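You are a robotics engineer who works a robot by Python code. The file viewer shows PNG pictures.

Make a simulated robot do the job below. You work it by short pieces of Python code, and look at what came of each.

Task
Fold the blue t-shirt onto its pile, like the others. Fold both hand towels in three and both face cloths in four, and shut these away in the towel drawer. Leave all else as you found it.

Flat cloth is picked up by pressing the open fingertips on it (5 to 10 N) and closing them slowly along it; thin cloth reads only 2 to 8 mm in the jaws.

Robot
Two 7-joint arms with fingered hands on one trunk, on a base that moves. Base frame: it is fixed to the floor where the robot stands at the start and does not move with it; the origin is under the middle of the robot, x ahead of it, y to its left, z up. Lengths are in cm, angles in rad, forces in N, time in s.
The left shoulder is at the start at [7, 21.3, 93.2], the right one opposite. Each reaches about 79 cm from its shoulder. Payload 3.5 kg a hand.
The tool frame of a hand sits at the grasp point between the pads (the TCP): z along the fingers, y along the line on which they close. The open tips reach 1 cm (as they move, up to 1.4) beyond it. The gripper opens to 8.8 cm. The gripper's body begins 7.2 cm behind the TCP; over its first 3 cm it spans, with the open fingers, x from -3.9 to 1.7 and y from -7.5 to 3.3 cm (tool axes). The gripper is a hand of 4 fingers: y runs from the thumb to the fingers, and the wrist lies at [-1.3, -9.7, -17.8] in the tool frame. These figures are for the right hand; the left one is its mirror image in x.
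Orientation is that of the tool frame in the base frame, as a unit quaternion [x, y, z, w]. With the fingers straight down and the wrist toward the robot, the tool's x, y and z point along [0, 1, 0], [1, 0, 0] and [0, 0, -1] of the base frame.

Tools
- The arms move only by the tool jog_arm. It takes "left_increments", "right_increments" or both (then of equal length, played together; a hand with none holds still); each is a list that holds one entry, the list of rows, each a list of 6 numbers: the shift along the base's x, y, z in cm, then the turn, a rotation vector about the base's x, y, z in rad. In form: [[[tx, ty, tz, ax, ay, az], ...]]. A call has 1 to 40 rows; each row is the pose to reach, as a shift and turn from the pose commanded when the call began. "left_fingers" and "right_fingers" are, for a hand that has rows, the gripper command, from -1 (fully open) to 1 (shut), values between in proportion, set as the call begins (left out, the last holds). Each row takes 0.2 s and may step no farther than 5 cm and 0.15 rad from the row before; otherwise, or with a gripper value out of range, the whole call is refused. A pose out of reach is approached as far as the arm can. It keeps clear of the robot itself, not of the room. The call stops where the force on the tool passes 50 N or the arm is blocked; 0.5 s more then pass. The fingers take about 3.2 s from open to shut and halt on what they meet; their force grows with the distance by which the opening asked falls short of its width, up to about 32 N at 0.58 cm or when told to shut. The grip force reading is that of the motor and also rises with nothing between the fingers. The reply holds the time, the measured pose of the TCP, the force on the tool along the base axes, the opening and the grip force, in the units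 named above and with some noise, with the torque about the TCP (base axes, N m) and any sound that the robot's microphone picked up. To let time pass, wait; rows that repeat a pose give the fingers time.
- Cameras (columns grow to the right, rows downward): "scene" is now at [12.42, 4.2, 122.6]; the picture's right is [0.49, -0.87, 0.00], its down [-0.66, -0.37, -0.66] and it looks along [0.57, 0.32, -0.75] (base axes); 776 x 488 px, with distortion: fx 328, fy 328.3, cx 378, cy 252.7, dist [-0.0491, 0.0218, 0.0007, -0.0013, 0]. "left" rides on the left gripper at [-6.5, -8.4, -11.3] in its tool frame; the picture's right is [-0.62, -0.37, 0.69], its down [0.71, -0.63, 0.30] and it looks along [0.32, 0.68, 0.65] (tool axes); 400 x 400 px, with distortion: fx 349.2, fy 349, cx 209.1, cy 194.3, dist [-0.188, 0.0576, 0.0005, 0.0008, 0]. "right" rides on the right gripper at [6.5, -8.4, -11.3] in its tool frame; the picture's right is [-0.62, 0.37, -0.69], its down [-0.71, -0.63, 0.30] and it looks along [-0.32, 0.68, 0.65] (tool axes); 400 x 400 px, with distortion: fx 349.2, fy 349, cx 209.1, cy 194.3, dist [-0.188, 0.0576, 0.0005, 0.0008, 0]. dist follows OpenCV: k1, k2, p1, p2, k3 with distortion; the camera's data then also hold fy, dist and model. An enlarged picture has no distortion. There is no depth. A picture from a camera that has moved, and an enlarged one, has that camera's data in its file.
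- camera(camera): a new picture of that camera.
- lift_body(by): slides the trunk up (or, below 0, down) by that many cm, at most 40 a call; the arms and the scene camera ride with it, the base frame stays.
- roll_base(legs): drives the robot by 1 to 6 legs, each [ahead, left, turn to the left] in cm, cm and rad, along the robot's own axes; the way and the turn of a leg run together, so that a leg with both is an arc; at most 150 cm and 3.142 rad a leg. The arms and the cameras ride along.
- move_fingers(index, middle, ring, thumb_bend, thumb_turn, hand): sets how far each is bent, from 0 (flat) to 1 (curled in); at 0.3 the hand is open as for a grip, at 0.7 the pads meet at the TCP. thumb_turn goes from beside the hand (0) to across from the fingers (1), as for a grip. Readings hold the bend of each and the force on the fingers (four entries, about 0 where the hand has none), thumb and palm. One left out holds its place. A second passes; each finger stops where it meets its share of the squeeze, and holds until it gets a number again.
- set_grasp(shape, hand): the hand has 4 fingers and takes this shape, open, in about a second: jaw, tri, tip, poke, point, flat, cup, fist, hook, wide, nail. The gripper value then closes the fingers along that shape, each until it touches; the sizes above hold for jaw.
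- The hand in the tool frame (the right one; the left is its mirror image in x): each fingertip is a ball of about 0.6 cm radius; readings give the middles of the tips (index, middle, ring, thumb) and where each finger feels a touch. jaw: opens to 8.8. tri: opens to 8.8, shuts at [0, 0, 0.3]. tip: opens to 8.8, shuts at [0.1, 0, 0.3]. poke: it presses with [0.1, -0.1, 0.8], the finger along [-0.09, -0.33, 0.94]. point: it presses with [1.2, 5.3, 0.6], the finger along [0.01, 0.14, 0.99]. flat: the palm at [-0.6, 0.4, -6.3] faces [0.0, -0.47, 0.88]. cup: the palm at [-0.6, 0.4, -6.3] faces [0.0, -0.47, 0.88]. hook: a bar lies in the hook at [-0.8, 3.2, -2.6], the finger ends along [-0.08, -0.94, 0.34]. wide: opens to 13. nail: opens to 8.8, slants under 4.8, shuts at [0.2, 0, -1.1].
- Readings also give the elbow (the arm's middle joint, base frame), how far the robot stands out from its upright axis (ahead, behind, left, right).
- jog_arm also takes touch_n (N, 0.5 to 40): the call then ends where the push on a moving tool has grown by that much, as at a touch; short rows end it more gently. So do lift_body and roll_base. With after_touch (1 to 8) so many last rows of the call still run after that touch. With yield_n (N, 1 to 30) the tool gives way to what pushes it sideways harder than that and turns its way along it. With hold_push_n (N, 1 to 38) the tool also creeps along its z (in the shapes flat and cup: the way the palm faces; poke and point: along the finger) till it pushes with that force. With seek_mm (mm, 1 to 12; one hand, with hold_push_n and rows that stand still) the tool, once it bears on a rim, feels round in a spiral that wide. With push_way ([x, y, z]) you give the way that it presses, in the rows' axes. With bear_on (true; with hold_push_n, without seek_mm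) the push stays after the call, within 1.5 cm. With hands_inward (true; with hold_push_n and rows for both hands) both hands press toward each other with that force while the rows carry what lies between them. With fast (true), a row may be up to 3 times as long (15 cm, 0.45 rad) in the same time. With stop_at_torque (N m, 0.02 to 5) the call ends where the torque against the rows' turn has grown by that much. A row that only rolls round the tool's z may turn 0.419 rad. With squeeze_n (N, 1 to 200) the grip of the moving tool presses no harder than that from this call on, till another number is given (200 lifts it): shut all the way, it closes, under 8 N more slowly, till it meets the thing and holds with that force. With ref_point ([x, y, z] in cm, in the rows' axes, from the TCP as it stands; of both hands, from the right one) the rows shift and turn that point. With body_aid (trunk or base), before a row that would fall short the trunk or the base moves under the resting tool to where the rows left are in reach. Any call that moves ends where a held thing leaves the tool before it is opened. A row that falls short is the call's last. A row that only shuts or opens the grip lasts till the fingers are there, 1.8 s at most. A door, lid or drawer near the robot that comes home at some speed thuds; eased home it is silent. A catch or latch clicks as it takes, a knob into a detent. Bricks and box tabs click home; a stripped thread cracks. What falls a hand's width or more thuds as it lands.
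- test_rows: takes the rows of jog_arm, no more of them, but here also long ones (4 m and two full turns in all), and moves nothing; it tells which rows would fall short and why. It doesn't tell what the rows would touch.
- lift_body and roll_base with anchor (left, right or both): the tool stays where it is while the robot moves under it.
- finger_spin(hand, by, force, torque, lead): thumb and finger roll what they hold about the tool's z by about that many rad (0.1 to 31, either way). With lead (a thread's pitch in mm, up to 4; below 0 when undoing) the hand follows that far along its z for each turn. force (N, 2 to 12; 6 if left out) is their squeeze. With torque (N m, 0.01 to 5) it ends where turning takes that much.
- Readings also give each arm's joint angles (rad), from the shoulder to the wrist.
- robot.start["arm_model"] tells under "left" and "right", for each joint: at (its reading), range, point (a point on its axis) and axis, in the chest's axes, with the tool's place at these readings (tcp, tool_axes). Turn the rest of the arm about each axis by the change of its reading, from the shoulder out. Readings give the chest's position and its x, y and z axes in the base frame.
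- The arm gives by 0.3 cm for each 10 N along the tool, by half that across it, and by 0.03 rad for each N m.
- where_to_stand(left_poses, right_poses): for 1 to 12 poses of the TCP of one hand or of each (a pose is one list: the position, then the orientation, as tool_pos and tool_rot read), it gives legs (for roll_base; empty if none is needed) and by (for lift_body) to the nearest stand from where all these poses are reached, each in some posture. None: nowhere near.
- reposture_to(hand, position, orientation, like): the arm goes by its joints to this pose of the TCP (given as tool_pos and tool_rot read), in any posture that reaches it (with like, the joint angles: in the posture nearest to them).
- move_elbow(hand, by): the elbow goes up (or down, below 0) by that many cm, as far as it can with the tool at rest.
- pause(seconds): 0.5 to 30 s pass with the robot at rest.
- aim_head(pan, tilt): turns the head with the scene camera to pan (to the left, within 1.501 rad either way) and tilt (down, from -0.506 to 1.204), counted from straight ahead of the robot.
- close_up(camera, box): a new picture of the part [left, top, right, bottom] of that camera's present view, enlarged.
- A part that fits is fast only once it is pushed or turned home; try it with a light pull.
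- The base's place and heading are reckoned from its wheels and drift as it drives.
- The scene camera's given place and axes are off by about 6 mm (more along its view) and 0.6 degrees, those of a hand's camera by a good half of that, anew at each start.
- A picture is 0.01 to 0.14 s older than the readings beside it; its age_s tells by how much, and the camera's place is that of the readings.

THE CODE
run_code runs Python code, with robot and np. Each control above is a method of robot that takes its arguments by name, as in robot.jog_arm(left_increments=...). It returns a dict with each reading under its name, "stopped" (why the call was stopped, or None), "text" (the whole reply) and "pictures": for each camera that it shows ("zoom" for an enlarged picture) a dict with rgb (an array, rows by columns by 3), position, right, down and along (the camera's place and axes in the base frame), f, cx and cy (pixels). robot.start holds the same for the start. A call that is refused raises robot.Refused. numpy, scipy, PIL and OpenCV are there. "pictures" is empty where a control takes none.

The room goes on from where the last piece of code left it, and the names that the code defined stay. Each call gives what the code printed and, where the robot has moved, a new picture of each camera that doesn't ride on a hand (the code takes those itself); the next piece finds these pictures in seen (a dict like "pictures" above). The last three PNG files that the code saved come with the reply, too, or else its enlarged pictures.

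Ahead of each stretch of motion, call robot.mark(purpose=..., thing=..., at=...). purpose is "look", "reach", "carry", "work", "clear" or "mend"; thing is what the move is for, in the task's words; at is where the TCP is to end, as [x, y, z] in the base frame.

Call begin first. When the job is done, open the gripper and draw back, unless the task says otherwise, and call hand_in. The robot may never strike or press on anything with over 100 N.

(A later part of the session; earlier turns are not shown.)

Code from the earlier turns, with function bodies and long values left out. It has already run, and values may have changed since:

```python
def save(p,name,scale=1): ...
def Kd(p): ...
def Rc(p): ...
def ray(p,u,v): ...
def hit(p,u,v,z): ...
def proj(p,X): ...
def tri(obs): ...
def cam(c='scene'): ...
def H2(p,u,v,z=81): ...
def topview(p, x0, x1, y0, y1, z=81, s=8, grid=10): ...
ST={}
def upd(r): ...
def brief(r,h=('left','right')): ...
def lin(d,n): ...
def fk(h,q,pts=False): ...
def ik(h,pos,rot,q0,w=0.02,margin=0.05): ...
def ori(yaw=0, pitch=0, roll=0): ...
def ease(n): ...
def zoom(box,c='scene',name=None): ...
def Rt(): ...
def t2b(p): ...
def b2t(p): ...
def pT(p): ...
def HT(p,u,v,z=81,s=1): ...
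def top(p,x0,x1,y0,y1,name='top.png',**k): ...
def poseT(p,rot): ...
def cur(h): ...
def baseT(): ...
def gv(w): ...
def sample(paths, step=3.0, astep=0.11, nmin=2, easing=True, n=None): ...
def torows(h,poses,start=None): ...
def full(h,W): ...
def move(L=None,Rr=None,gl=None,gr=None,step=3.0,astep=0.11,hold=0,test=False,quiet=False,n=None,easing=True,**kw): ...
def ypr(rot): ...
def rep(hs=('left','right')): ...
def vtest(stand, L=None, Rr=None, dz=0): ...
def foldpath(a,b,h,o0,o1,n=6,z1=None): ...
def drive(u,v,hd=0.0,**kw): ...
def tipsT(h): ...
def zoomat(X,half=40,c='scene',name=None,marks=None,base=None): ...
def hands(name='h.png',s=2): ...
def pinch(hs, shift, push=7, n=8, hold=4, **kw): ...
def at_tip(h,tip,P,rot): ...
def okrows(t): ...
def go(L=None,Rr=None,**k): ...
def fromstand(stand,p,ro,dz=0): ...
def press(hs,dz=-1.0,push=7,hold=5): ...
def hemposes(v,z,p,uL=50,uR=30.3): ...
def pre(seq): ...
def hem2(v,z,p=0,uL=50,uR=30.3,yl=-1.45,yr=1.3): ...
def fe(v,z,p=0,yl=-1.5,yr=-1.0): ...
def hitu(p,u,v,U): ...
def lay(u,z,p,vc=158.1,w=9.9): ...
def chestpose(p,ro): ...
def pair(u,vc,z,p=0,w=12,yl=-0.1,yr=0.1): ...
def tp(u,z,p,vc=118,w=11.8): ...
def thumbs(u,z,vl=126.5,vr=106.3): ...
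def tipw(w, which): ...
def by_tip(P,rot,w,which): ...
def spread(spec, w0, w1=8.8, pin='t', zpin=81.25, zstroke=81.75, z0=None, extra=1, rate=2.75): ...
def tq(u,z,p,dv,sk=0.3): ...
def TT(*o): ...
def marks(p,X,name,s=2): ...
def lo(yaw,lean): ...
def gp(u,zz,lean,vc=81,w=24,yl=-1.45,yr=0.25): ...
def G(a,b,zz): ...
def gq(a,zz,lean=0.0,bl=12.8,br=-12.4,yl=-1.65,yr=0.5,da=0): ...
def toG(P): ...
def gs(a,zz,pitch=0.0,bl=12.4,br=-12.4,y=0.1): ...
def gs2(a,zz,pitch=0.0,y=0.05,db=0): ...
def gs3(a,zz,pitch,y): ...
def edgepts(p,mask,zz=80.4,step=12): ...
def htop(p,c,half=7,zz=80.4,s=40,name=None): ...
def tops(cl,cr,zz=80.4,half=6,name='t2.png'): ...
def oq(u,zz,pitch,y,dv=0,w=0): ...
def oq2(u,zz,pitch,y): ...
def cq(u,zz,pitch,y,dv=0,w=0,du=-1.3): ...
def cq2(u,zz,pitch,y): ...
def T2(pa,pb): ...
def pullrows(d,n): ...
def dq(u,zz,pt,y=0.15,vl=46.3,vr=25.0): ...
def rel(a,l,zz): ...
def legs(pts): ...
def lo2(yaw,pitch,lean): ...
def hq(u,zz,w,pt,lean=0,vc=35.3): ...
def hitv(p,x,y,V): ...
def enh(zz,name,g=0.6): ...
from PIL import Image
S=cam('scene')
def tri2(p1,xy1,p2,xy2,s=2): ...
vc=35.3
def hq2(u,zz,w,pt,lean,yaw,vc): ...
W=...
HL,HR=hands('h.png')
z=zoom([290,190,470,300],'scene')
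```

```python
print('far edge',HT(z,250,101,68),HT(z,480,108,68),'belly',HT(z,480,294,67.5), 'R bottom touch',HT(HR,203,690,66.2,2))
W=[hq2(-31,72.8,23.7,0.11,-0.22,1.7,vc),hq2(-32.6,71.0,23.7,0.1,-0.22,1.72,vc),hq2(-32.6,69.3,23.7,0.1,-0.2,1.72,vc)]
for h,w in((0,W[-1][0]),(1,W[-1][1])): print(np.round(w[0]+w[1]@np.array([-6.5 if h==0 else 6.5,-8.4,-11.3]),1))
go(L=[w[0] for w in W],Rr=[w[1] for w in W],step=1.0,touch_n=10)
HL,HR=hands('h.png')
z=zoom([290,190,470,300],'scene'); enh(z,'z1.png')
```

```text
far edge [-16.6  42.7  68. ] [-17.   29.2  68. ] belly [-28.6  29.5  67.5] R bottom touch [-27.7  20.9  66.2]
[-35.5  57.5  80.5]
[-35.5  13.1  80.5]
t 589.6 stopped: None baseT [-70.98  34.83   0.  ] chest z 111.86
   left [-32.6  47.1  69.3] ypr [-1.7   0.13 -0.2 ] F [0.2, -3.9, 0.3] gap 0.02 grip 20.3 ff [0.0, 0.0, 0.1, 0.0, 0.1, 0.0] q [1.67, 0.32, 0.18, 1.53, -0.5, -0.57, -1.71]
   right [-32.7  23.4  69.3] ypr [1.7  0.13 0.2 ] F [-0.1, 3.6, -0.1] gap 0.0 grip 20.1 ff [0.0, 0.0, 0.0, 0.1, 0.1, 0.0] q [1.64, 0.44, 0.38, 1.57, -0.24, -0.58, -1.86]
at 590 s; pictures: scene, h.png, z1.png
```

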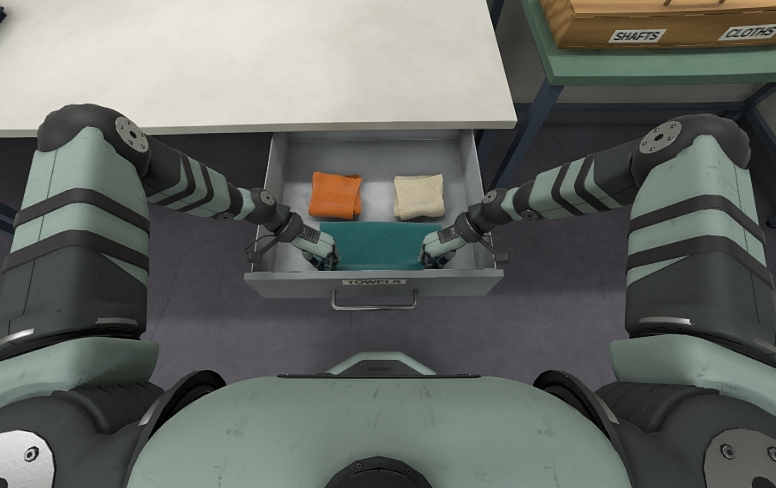

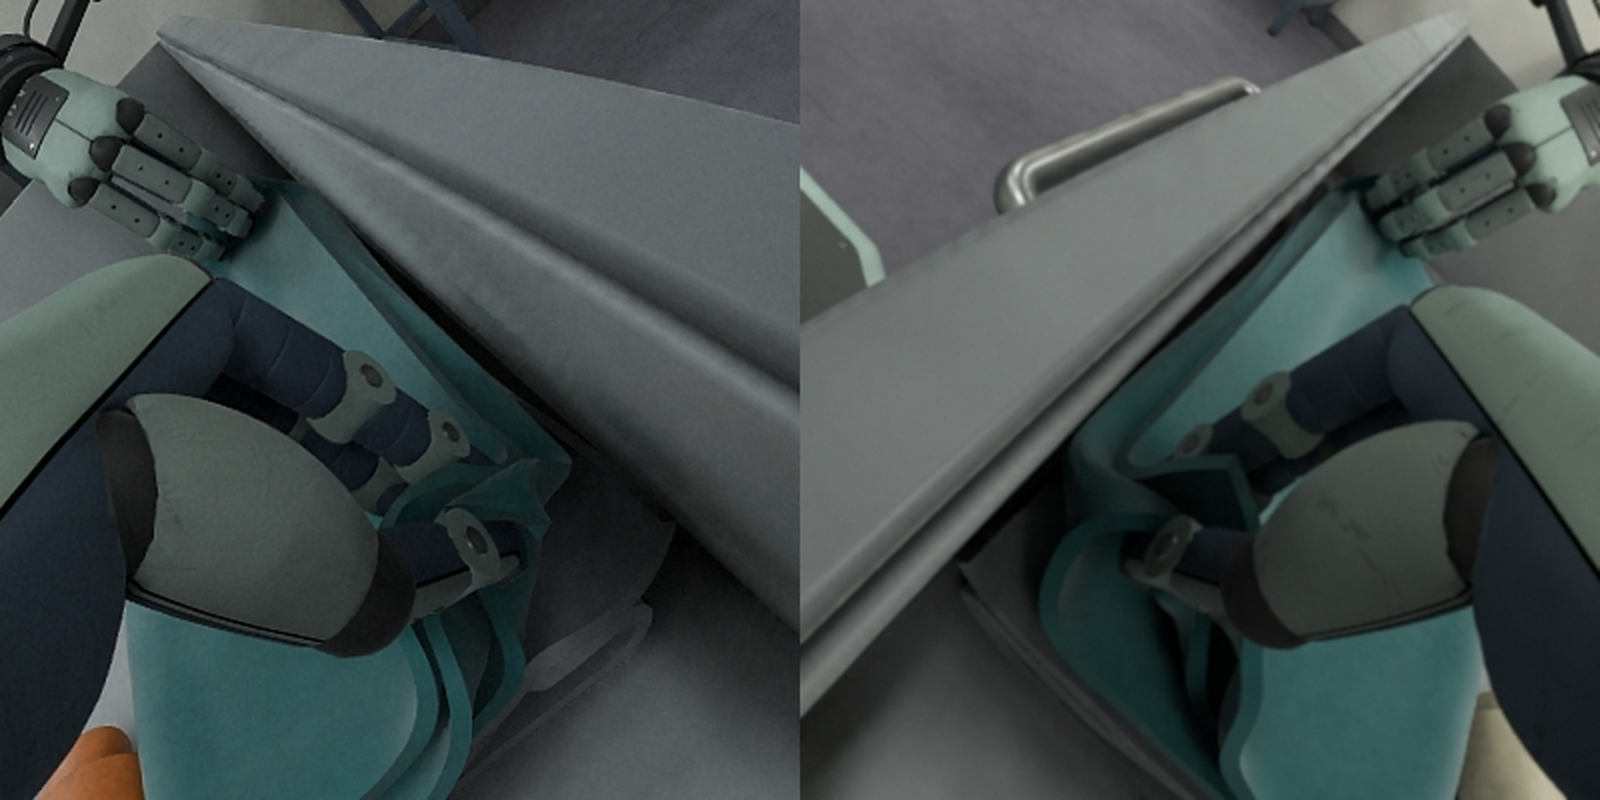

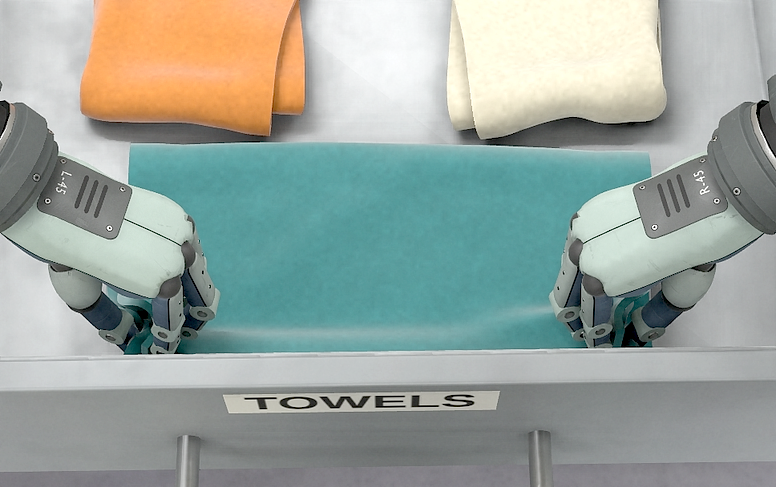

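```python
a=hq2(-32.4,68.5,23.7,0.08,-0.18,1.7,vc)
go(L=[a[0]],Rr=[a[1]],n=2,touch_n=8)
robot.mark(purpose='clear',thing='teal hand towel',at=list(t2b([-27,50,79])))
a=hq2(-32.2,68.9,27.2,0.02,-0.18,1.7,vc)
go(L=[a[0]],Rr=[a[1]],gl=gv(4.2),gr=gv(4.2),n=8,easing=False)
b=hq2(-31.6,71.5,28.4,0.02,-0.16,1.68,vc); c=hq2(-29,79,29,0.1,-0.05,1.62,vc)
go(L=[b[0],c[0]],Rr=[b[1],c[1]],step=2.0)
HL,HR=hands('h.png')
z=zoom([290,160,470,300],'scene'); enh(z,'z1.png')
```

```text
t 590.5 stopped: None baseT [-70.98  34.83   0.  ] chest z 111.86
   left [-32.5  47.2  68.5] ypr [-1.68  0.11 -0.18] F [0.3, -3.8, 0.4] gap 0.02 grip 19.9 ff [0.1, 0.0, 0.0, 0.1, 0.1, 0.0] q [1.66, 0.31, 0.18, 1.52, -0.49, -0.53, -1.72]
   right [-32.4  23.5  68.5] ypr [1.69 0.1  0.18] F [-0.7, 3.8, -0.1] gap 0.0 grip 20.1 ff [0.0, 0.0, 0.1, 0.1, 0.0, 0.0] q [1.63, 0.42, 0.38, 1.56, -0.23, -0.53, -1.86]
t 592.6 stopped: None baseT [-70.98  34.83   0.  ] chest z 111.86
   left [-32.2  49.   68.9] ypr [-1.69  0.04 -0.17] F [0.0, 0.0, 0.1] gap 4.26 grip 0.1 ff [0.1, 0.0, 0.1, 0.0, 0.0, 0.1] q [1.71, 0.29, 0.13, 1.57, -0.46, -0.51, -1.73]
   right [-32.1  21.6  68.8] ypr [1.69 0.04 0.18] F [0.0, 0.0, -0.3] gap 4.22 grip 0.1 ff [0.0, 0.0, 0.0, 0.0, 0.0, 0.0] q [1.68, 0.42, 0.34, 1.58, -0.2, -0.53, -1.86]
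t 594.4 stopped: None baseT [-70.98  34.83   0.  ] chest z 111.98
   left [-29.   49.8  79. ] ypr [-1.62  0.1  -0.05] F [0.1, -0.2, 0.2] gap 4.26 grip 0.2 ff [0.1, 0.0, 0.0, 0.0, 0.0, 0.1] q [2.02, 0.4, 0.08, 1.77, -0.5, -0.49, -1.72]
   right [-29.1  20.8  79.1] ypr [1.61 0.1  0.05] F [0.2, -0.2, -0.3] gap 4.22 grip 0.3 ff [0.0, 0.0, 0.0, 0.0, 0.0, 0.0] q [1.99, 0.58, 0.32, 1.81, -0.18, -0.5, -1.85]
at 594 s; pictures: scene, h.png, z1.png
```

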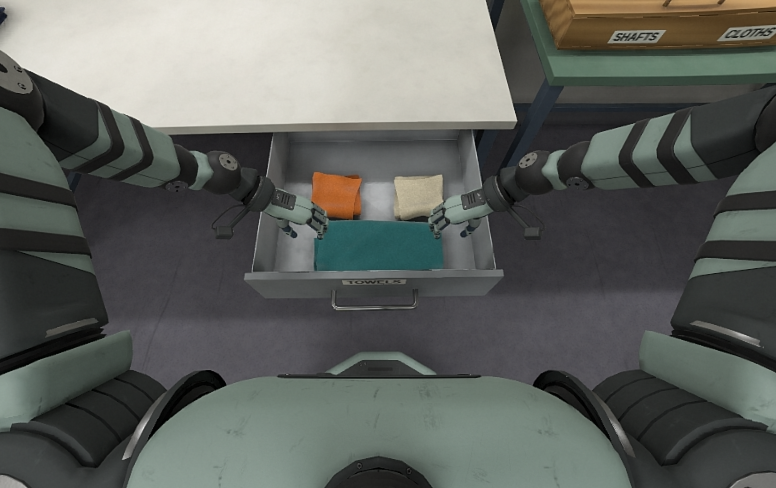

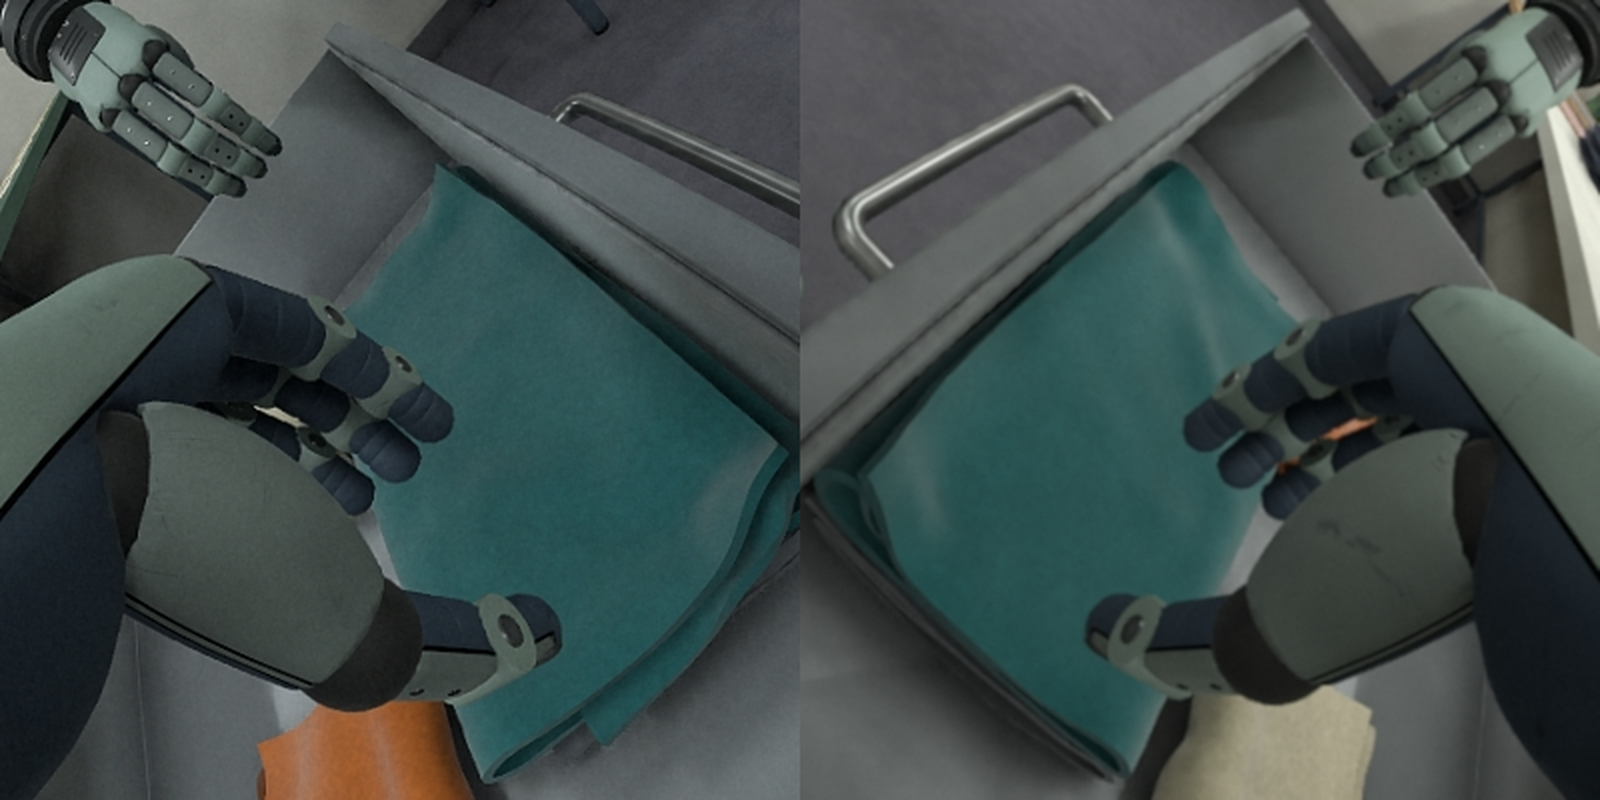

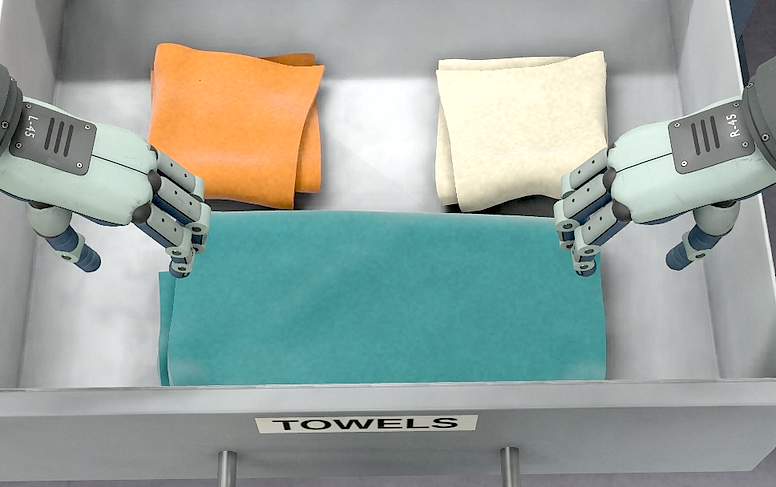

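```python
z2=zoom([200,200,400,400],'left'); enh(z2,'z2.png')
z3=zoom([0,200,200,400],'right'); enh(z3,'z3.png')
print('L hem',HT(HL,780,447,68,2),'L far',HT(HL,487,780,66.5,2),'L inner tip',HT(HL,605,745,66.3,2))
print('R hem',HT(HR,60,470,68.3,2),'R near',HT(HR,15,478,67,2),'R far',HT(HR,322,770,66.5,2))
print('handle',tri2(HL,(582,100),HR,(42,222)))
print('handle L',HT(HR,277,90,68.9,2))
print([k for k in ST.keys()])
print(ST['text'][-1500:])
```

```text
L hem [-35.   48.2  68. ] L far [-18.6  49.7  66.5] L inner tip [-23.6  51.3  66.3]
R hem [-34.7  21.7  68.3] R near [-35.5  21.1  67. ] R far [-20.1  20.6  66.5]
handle (array([-41.7,  27.6,  69. ]), 0.14)
handle L [-42.1  45.9  68.9]
['stopped', 'text', 'clock', 'left_tool_pos', 'left_tool_rot', 'left_force', 'left_wrist_torque', 'left_finger_gap', 'left_grip_force', 'left_shape', 'left_bend', 'left_finger forces', 'left_fingertips', 'left_joint angles', 'left_elbow', 'right_tool_pos', 'right_tool_rot', 'right_force', 'right_wrist_torque', 'right_finger_gap', 'right_grip_force', 'right_shape', 'right_bend', 'right_finger forces', 'right_fingertips', 'right_joint angles', 'right_elbow', 'trunk travel left (down, up)', 'robot x, y, heading', 'stands out', 'chest position', 'chest axes', 'head pan, tilt', "left joints allow a turn about the tool's z of", "right joints allow a turn about the tool's z of", 'left_mean force', 'right_mean force', 'left hand out of reach, approached as far as the arm can', 'left_touch', 'right_touch']
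clock: 594.4
left_tool_pos: [20.08, 56.84, 78.98]
left_tool_rot: [0.998, 0.029, -0.024, 0.053]
left_force: [0.1, -0.2, 0.2]
left_wrist_torque: [0.05, 0.01, -0.02]
left_finger_gap: 4.26
left_grip_force: 0.2
left_shape: jaw
left_bend: [0.51, 0.51, 0.51, 0.51, 1.0]
left_finger forces: [0.1, 0.0, 0.0, 0.0, 0.0, 0.1]
left_fingertips: [[-0.52, 2.69, 0.35], [0.95, 2.74, 0.27], [2.23, 2.73, 0.01], [-0.02, -2.84, 0.27]]
left_joint angles: [2.019, 0.4, 0.082, 1.77, -0.501, -0.494, -1.717]
left_elbow: [8.68, 73.38, 121.19]
right_tool_pos: [23.02, 27.92, 79.08]
right_tool_rot: [-0.075, 0.995, 0.049, -0.03]
right_force: [0.2, -0.2, -0.3]
right_wrist_torque: [0.05, 0.02, 0.0]
right_finger_gap: 4.22
right_grip_force: 0.3
right_shape: jaw
right_bend: [0.51, 0.51, 0.51, 0.5, 1.0]
right_finger forces: [0.0, 0.0, 0.0, 0.0, 0.0, 0.0]
right_fingertips: [[0.41, 2.73, 0.36], [-0.87, 2.72, 0.3], [-2.34, 2.71, 0.02], [0.07, -2.81, 0.2]]
right_joint angles: [1.991, 0.576, 0.321, 1.812, -0.175, -0.497, -1.85]
right_elbow: [14.8, 4.53, 119.79]
left joints allow a turn about the tool's z of: [1.92, -5.411]
right joints allow a turn about the tool's z of: [5.411, -1.92]
trunk travel left (down, up): [-68.3, 15.7]
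robot x, y, heading: [-20.14, 37.5, 0.108]
stands out: [49.0, 26.0, 39.0, 44.0]
chest position: [-19.92, 37.45, 111.98]
chest axes: [[0.9938, 0.1112, -0.0032], [-0.1112, 0.9938, 0.0], [0.0032, 0.0004, 1.0]]
head pan, tilt: [0.002, 1.15]
at 594 s; pictures: z2.png, z3.png
```

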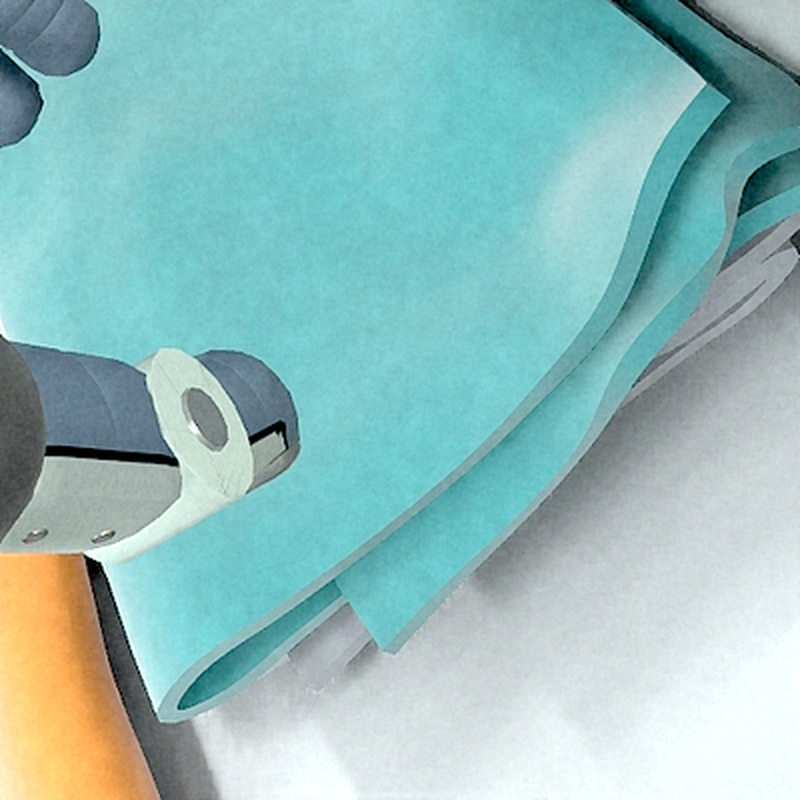

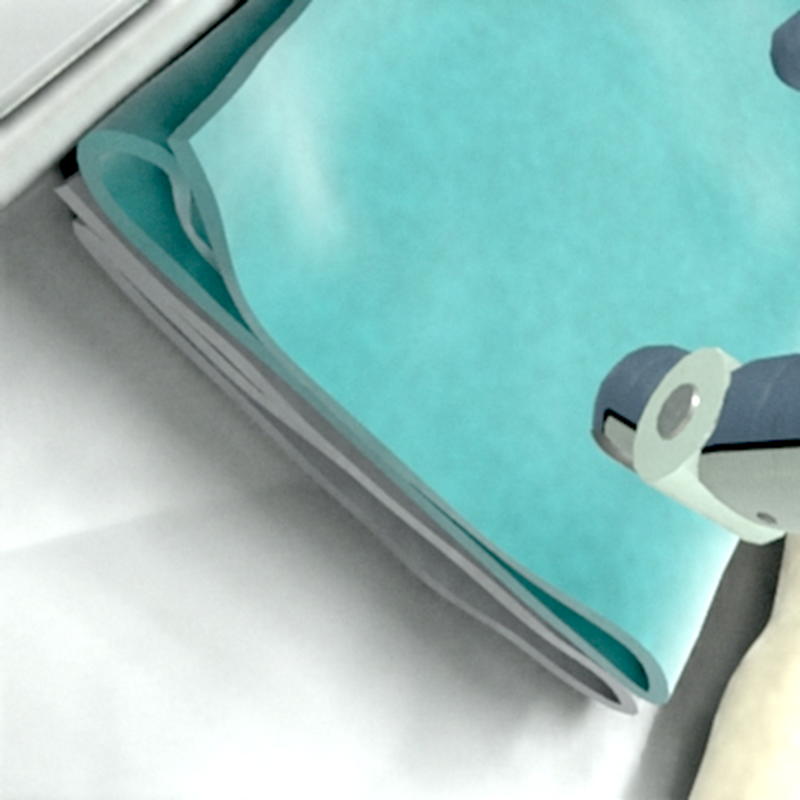

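```python
b=baseT()
tipsL=np.array(ST['left_fingertips'])
box=np.array([[x,y,z_] for x in(-2,3.9) for y in(-7.5,3.3) for z_ in(-10.9,-7.2)])
for yaw,pt in((0,0.75),(-0.3,0.7),(-0.5,0.7),(-0.7,0.8),(-0.9,0.9),(-0.5,0.55)):
    ro=ori(yaw,pt); T=tipsL@ro.T; lead=T[:,0].max()+0.6; i=T[:,0].argmax()
    cl=lead-(box@ro.T)[:,0].max()
    z0=72.5-T[i,2]; v0=50.5-T[i,1]
    Wp=[([-42,v0,84],ro),([-39.5-lead,v0,z0],ro),([-30-lead,v0,z0],ro),([-20-lead,v0,z0],ro),([-10-lead,v0,z0],ro),([1.3-lead,v0,z0],ro)]
    print(yaw,pt,'lead',round(lead,1),i,'clear',round(cl,1),vtest(tuple(b),L=Wp))
```

```text
0 0.75 lead 2.8 0 clear 5.3 ['left hand would fall short: row 1, 2 (row 1: joint 4 at its end (1 is at the shoulder); short by 5.6 cm and 0.681 rad; another posture of the arm reaches the last pose; with body_aid the robot looks for a place from which the rows']
-0.3 0.7 lead 3.3 2 clear 4.1 ['left hand would fall short: row 1 (row 1: joint 4 at its end (1 is at the shoulder); short by 4.5 cm and 0.454 rad; another posture of the arm reaches the last pose; with body_aid the robot looks for a place from which the rows ar']
-0.5 0.7 lead 3.5 2 clear 3.5 ['left hand would fall short: row 1 (row 1: joint 4 at its end (1 is at the shoulder); short by 3.0 cm and 0.262 rad; another posture of the arm reaches the last pose; with body_aid the robot looks for a place from which the rows ar']
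-0.7 0.8 lead 3.5 2 clear 3.2 ['left hand would fall short: row 6 (row 6: the arm is stretched; short by 1.4 cm and 0.0 rad; the last pose is in reach with the trunk moved by -10.0 cm; with body_aid the robot looks for a place from which the rows are in reach)']
-0.9 0.9 lead 3.4 2 clear 2.6 ['left hand would fall short: row 6 (row 6: the arm is stretched; short by 6.6 cm and 0.0 rad; the last pose is in reach with the trunk moved by -20.0 cm; with body_aid the robot looks for a place from which the rows are in reach)']
-0.5 0.55 lead 3.7 2 clear 2.7 ['left hand would fall short: row 1, 2 (row 1: joint 4 at its end (1 is at the shoulder); short by 4.0 cm and 0.332 rad; another posture of the arm reaches the last pose; with body_aid the robot looks for a place from which the rows']
at 594 s; pictures: scene
```

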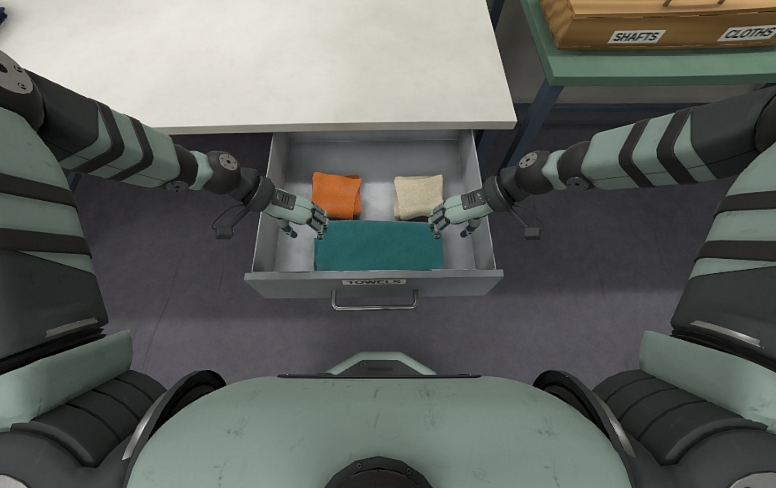

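```python
def pushpose(uf,yaw,pt,vv=51.0,zz=72.3):
    ro=ori(yaw,pt); T=tipsL@ro.T; i=2
    return (np.array([uf-0.6-T[:3,0].max(),vv-T[i,1],zz-T[i,2]]),ro)
P0=pushpose(-39.2,-0.7,0.8)
WL=[([-35,50.3,82.5],ori(-1.25,0.4)),([-42,50.5,80.5],ori(-0.8,0.7)),(P0[0]+[-0.6,0,4],P0[1]),P0]
WR=[([-33,17,86],ori(1.5,0.2)),([-37,10,89],ori(1.3,0.4))]
print(vtest(tuple(baseT()),L=WL+[pushpose(-25,-0.6,0.77),pushpose(-10,-0.4,0.72),pushpose(1.8,-0.3,0.7)],Rr=None))
print(vtest(tuple(baseT()),Rr=WR))
robot.mark(purpose='reach',thing='towel drawer',at=list(t2b(P0[0])))
go(L=WL,Rr=WR,step=2.2)
HL,HR=hands('h.png')
```

```text
['every row is in reach']
['every row is in reach']
Traceback (most recent call last):
  File "code218", line 11, in <module>
    go(L=WL,Rr=WR,step=2.2)
    ~~^^^^^^^^^^^^^^^^^^^^^
  File "code28", line 7, in go
    with contextlib.redirect_stdout(buf): t=move(L,Rr,test=True,**kk)
                                            ~~~~^^^^^^^^^^^^^^^^^^^^^
  File "code15", line 40, in move
    S=sample(paths,step,astep,n=n,easing=easing)
  File "code15", line 15, in sample
    d=np.linalg.norm(np.array(W[i+1][0])-np.array(W[i][0]))/step
                              ~^^^^^
IndexError: list index out of range
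at 594 s; pictures: scene
```

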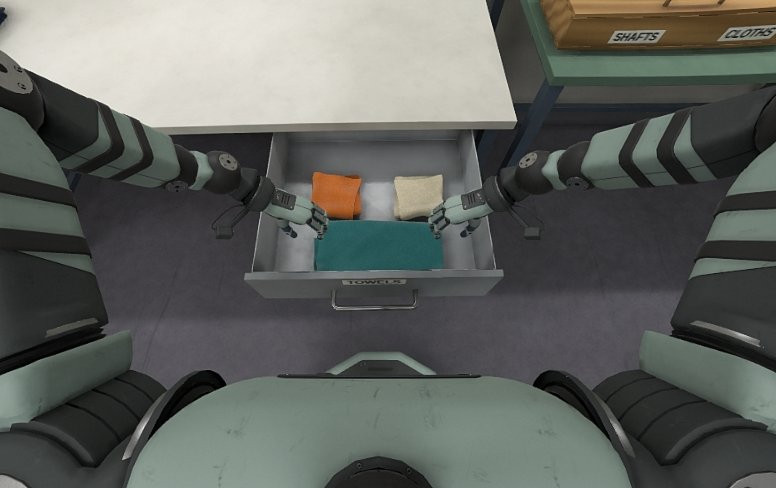

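```python
WR=[([-31,19,83],ori(1.57,0.15)),([-34,15,86.5],ori(1.47,0.25)),([-36,12,88],ori(1.38,0.33)),([-37,10,88.5],ori(1.3,0.4))]
robot.mark(purpose='reach',thing='towel drawer',at=list(t2b(P0[0])))
go(L=WL,Rr=WR,step=2.2)
print(tipsT('left').round(1))
HL,HR=hands('h.png')
```

```text
t 598.3 stopped: None baseT [-70.98  34.83   0.  ] chest z 111.97
   left [-42.7  50.4  70.4] ypr [-0.7  0.8 -0. ] F [-0.3, -0.1, -0.8] gap 4.26 grip 0.0 ff [0.1, 0.0, 0.0, 0.0, 0.1, 0.0] q [0.56, 0.98, 0.83, 1.85, -1.32, -0.2, -2.4]
   right [-36.9  10.   88.4] ypr [ 1.3  0.4 -0. ] F [0.0, -0.1, 0.0] gap 4.22 grip 0.0 ff [0.0, 0.1, 0.1, 0.0, 0.0, 0.0] q [2.81, 1.05, -0.5, 2.17, -0.31, -0.62, -2.0]
[[-41.4  48.6  72. ]
 [-40.5  49.8  72.1]
 [-39.8  50.9  72.3]
 [-44.1  51.5  68.1]]
at 598 s; pictures: scene, h.png
```

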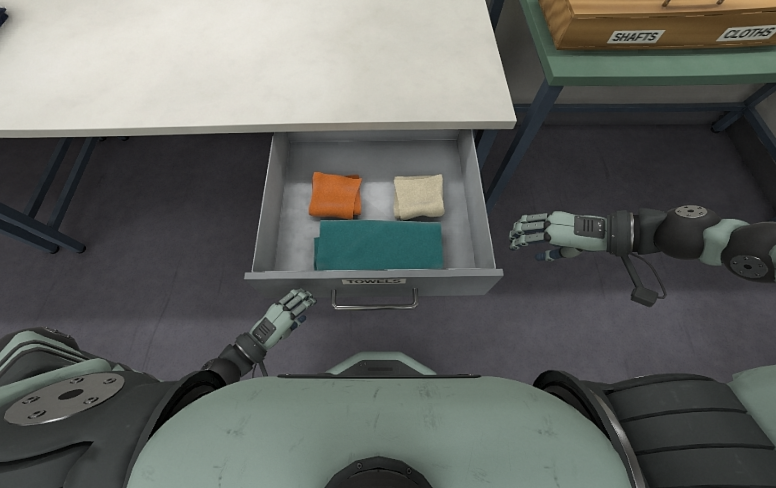

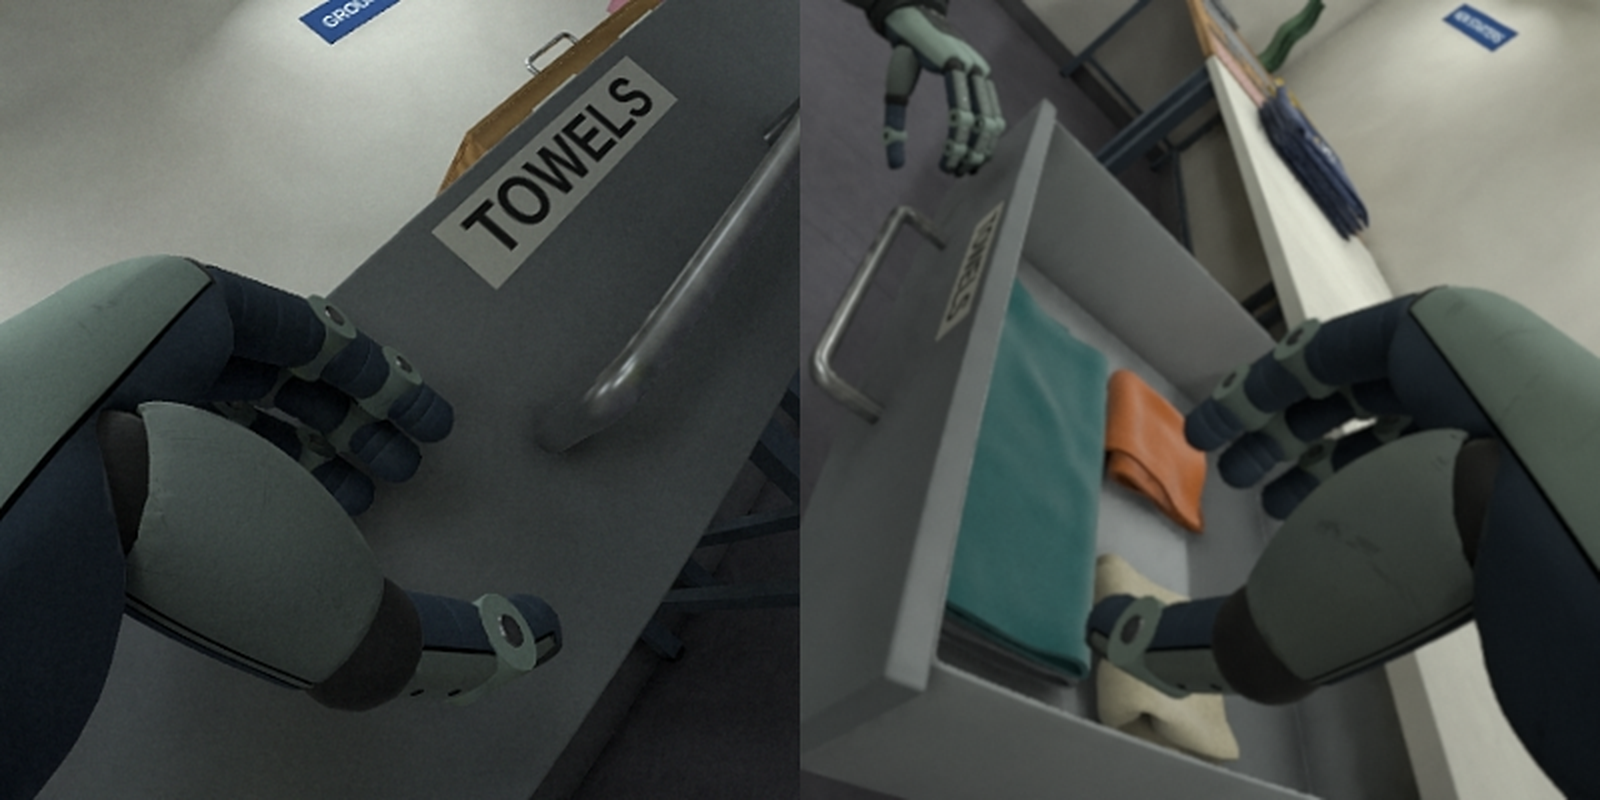

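```python
z=zoom([290,160,470,280],'scene',name='z1.png')
z3=zoom([120,170,260,310],'right'); enh(z3,'z3.png')
z4=zoom([100,260,240,400],'right'); enh(z4,'z4.png')
```

```text
at 598 s; pictures: z1.png, z3.png, z4.png
```

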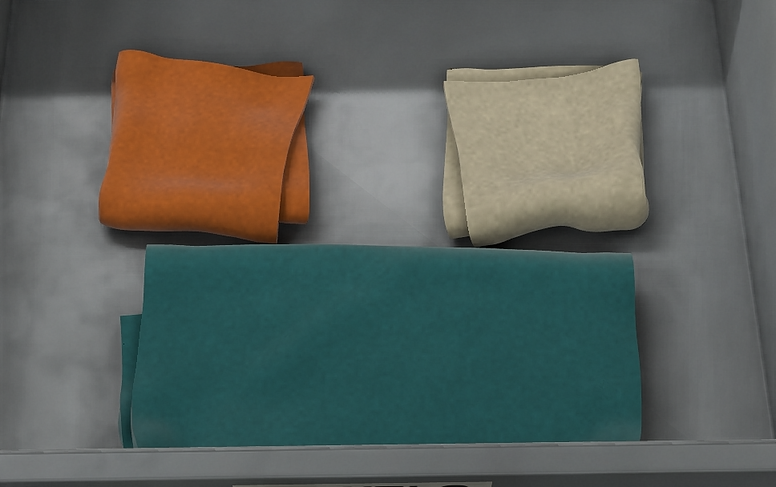

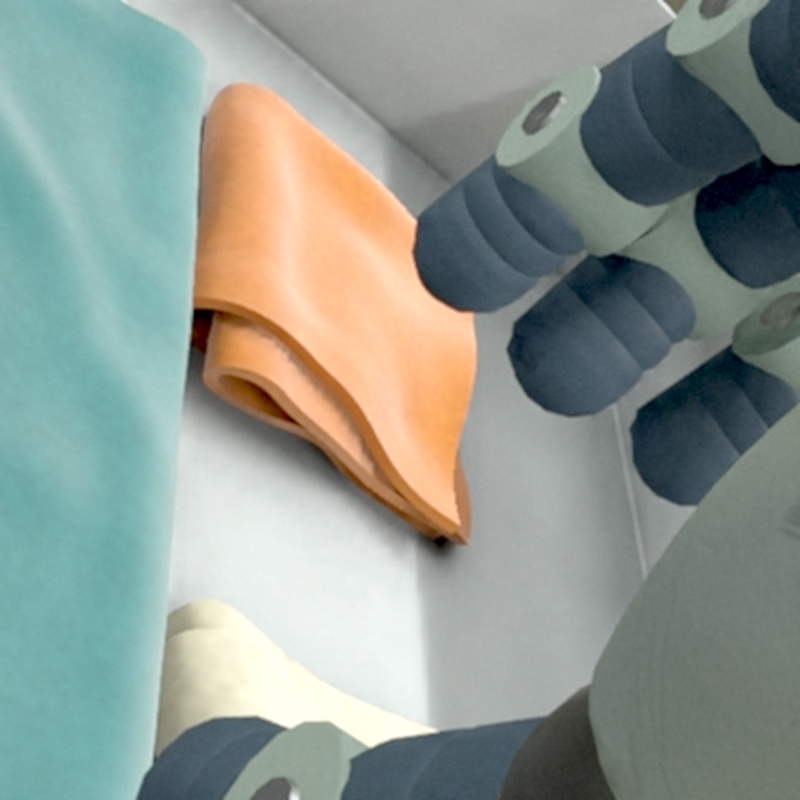

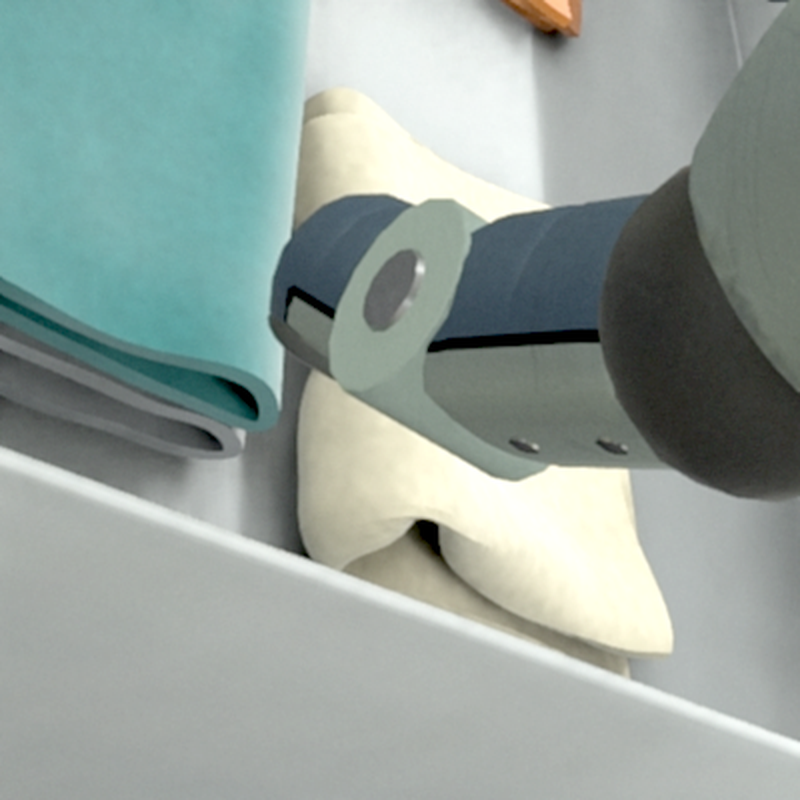

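```python
Pe=pushpose(0.8,-0.3,0.7)
robot.mark(purpose='work',thing='towel drawer',at=list(t2b(Pe[0])))
go(L=[pushpose(-25,-0.6,0.77),pushpose(-12,-0.42,0.72),pushpose(-3.5,-0.3,0.7)],n=34)
print(tipsT('left').round(1))
HL,HR=hands('h.png')
```

```text
t 605.6 stopped: None baseT [-70.98  34.83   0.  ] chest z 112.0
   left [-6.8 49.6 70.6] ypr [-0.3  0.7  0. ] F [-2.7, -0.8, -0.4] gap 4.26 grip 0.1 ff [0.0, 0.1, 2.5, 0.0, 0.0, 0.0] q [0.96, 0.54, 1.24, 1.1, -0.64, 0.3, -1.71]
  >> left_touch: [-, -, [2.75, 3.32, 0.2], -]
[[-4.7 48.4 72. ]
 [-4.3 49.8 72.1]
 [-4.1 51.1 72.3]
 [-8.7 50.2 68.6]]
at 606 s; pictures: scene, h.png
```

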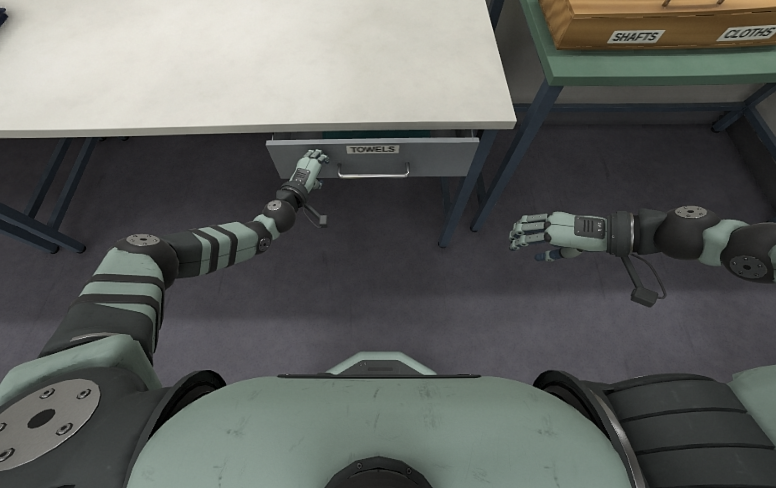

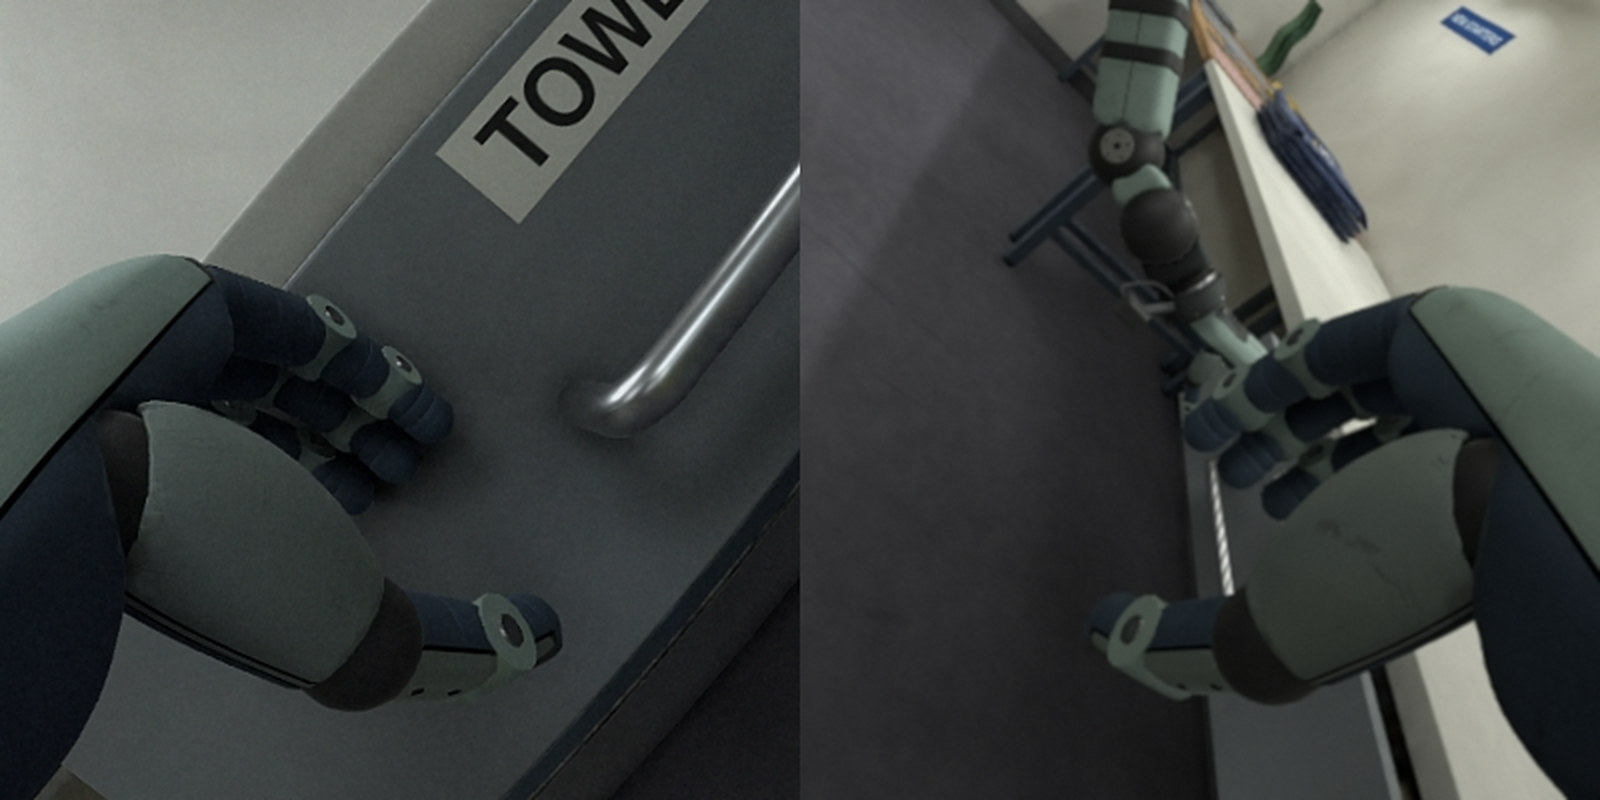

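```python
rows=pullrows(5.8,18)
t=robot.test_rows(left_increments=rows); print([l for l in t['text'].split('\n') if 'fingertips' not in l])
r=upd(robot.jog_arm(left_increments=rows,touch_n=7)); rep(['left'])
print(tipsT('left').round(1))
HL,HR=hands('h.png')
z=zoom([240,100,520,210],'scene',name='z1.png')
```

```text
['every row is in reach']
t 609.1 stopped: stopped in row 15 (left hand): the force on the tool changed by as much as was asked; the commanded pose now lies on the row's line, as far along as the tool got baseT [-70.98  34.83   0.  ] chest z 111.93
   left [-2.7 49.6 70.5] ypr [-0.3   0.7   0.01] F [-3.5, -0.3, -0.7] gap 4.24 grip 0.1 ff [0.0, 1.2, 2.2, 0.1, 0.0, 0.1] q [0.95, 0.41, 1.3, 0.83, -0.55, 0.18, -1.63]
  >> left_touch: [-, [1.16, 4.22, -0.16], [2.57, 3.95, -0.7], -]
  >> heard: click
  >> stopped in row 15 (left hand): the force on the tool changed by as much as was asked; the commanded pose now lies on the row's line, as far along as the tool got
[[-0.7 48.4 72. ]
 [-0.3 49.8 71.9]
 [-0.1 51.2 72.2]
 [-4.6 50.1 68.5]]
at 609 s; pictures: scene, h.png, z1.png
```

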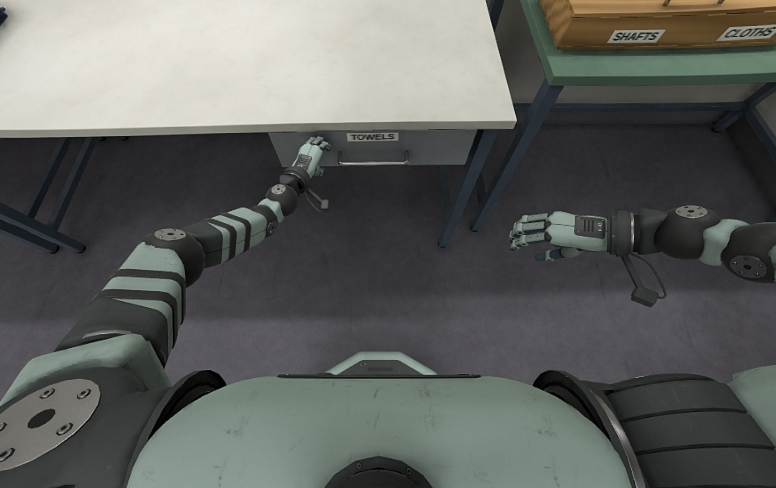

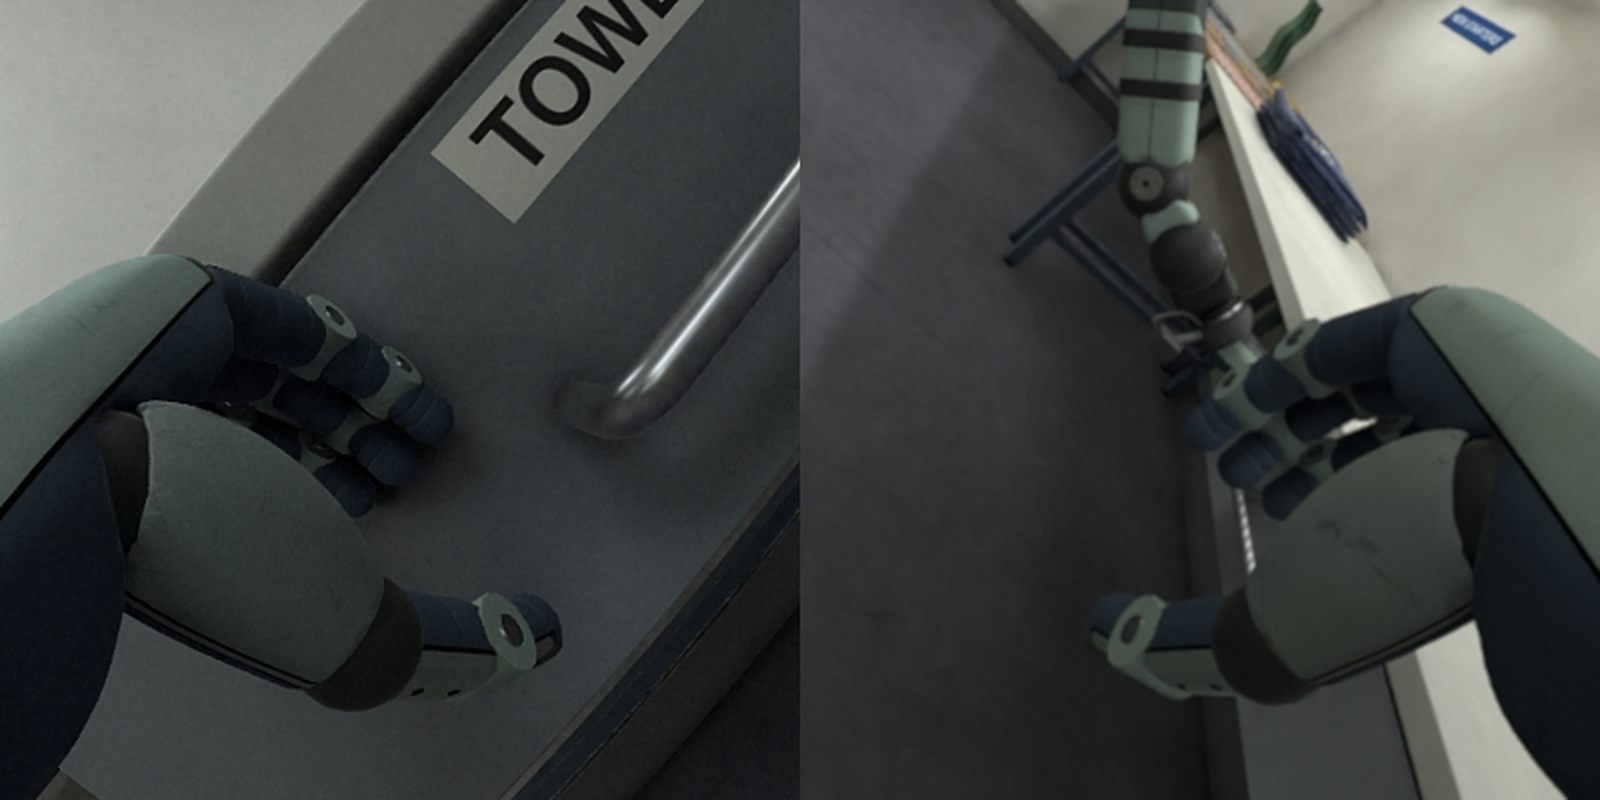

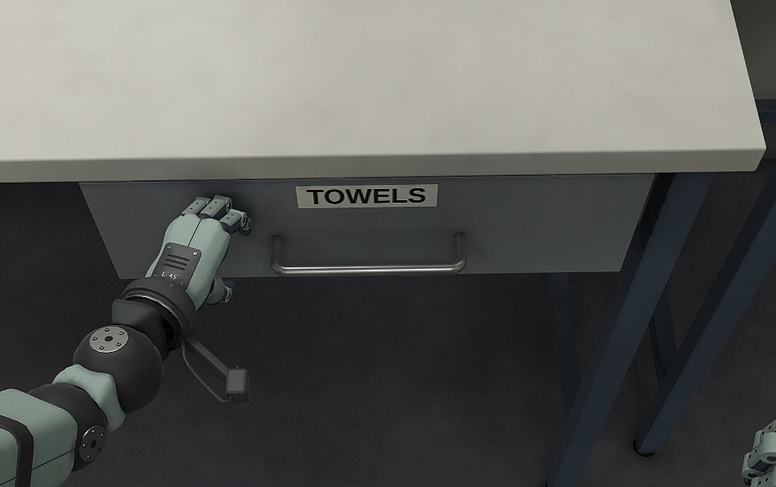

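```python
p,ro=cur('left')
robot.mark(purpose='clear',thing='towel drawer',at=list(t2b([-26,56,76])))
go(L=[(p+[-3.5,0.3,0],ro)],n=3,quiet=True)
pr,rr=cur('right')
go(L=[([-14,52,72.5],ori(-0.45,0.68)),([-26,56,76],ori(-0.7,0.62))],Rr=[(pr,rr),(pr,rr)],gl=-1,gr=-1,step=2.5)
S=cam('scene'); Image.fromarray(S['rgb']).resize((1552,976),Image.LANCZOS).save('s.png')
z=zoom([240,100,520,210],'scene',name='z1.png')
HL,HR=hands('h.png')
```

```text
t 613.1 stopped: None baseT [-70.98  34.83   0.  ] chest z 111.84
   left [-26.   56.   76.1] ypr [-0.7   0.62  0.  ] F [-0.3, 0.1, -0.4] gap 8.11 grip 0.0 ff [0.0, 0.0, 0.0, 0.0, 0.0, 0.0] q [1.14, 1.21, 0.97, 1.88, -0.6, -0.06, -2.02]
   right [-36.9  10.1  88.4] ypr [1.3 0.4 0. ] F [0.3, -0.4, -0.2] gap 8.19 grip 0.0 ff [0.1, 0.0, 0.0, 0.1, 0.1, 0.0] q [2.82, 1.05, -0.5, 2.18, -0.31, -0.63, -2.0]
at 616 s; pictures: scene, s.png, z1.png, h.png
```

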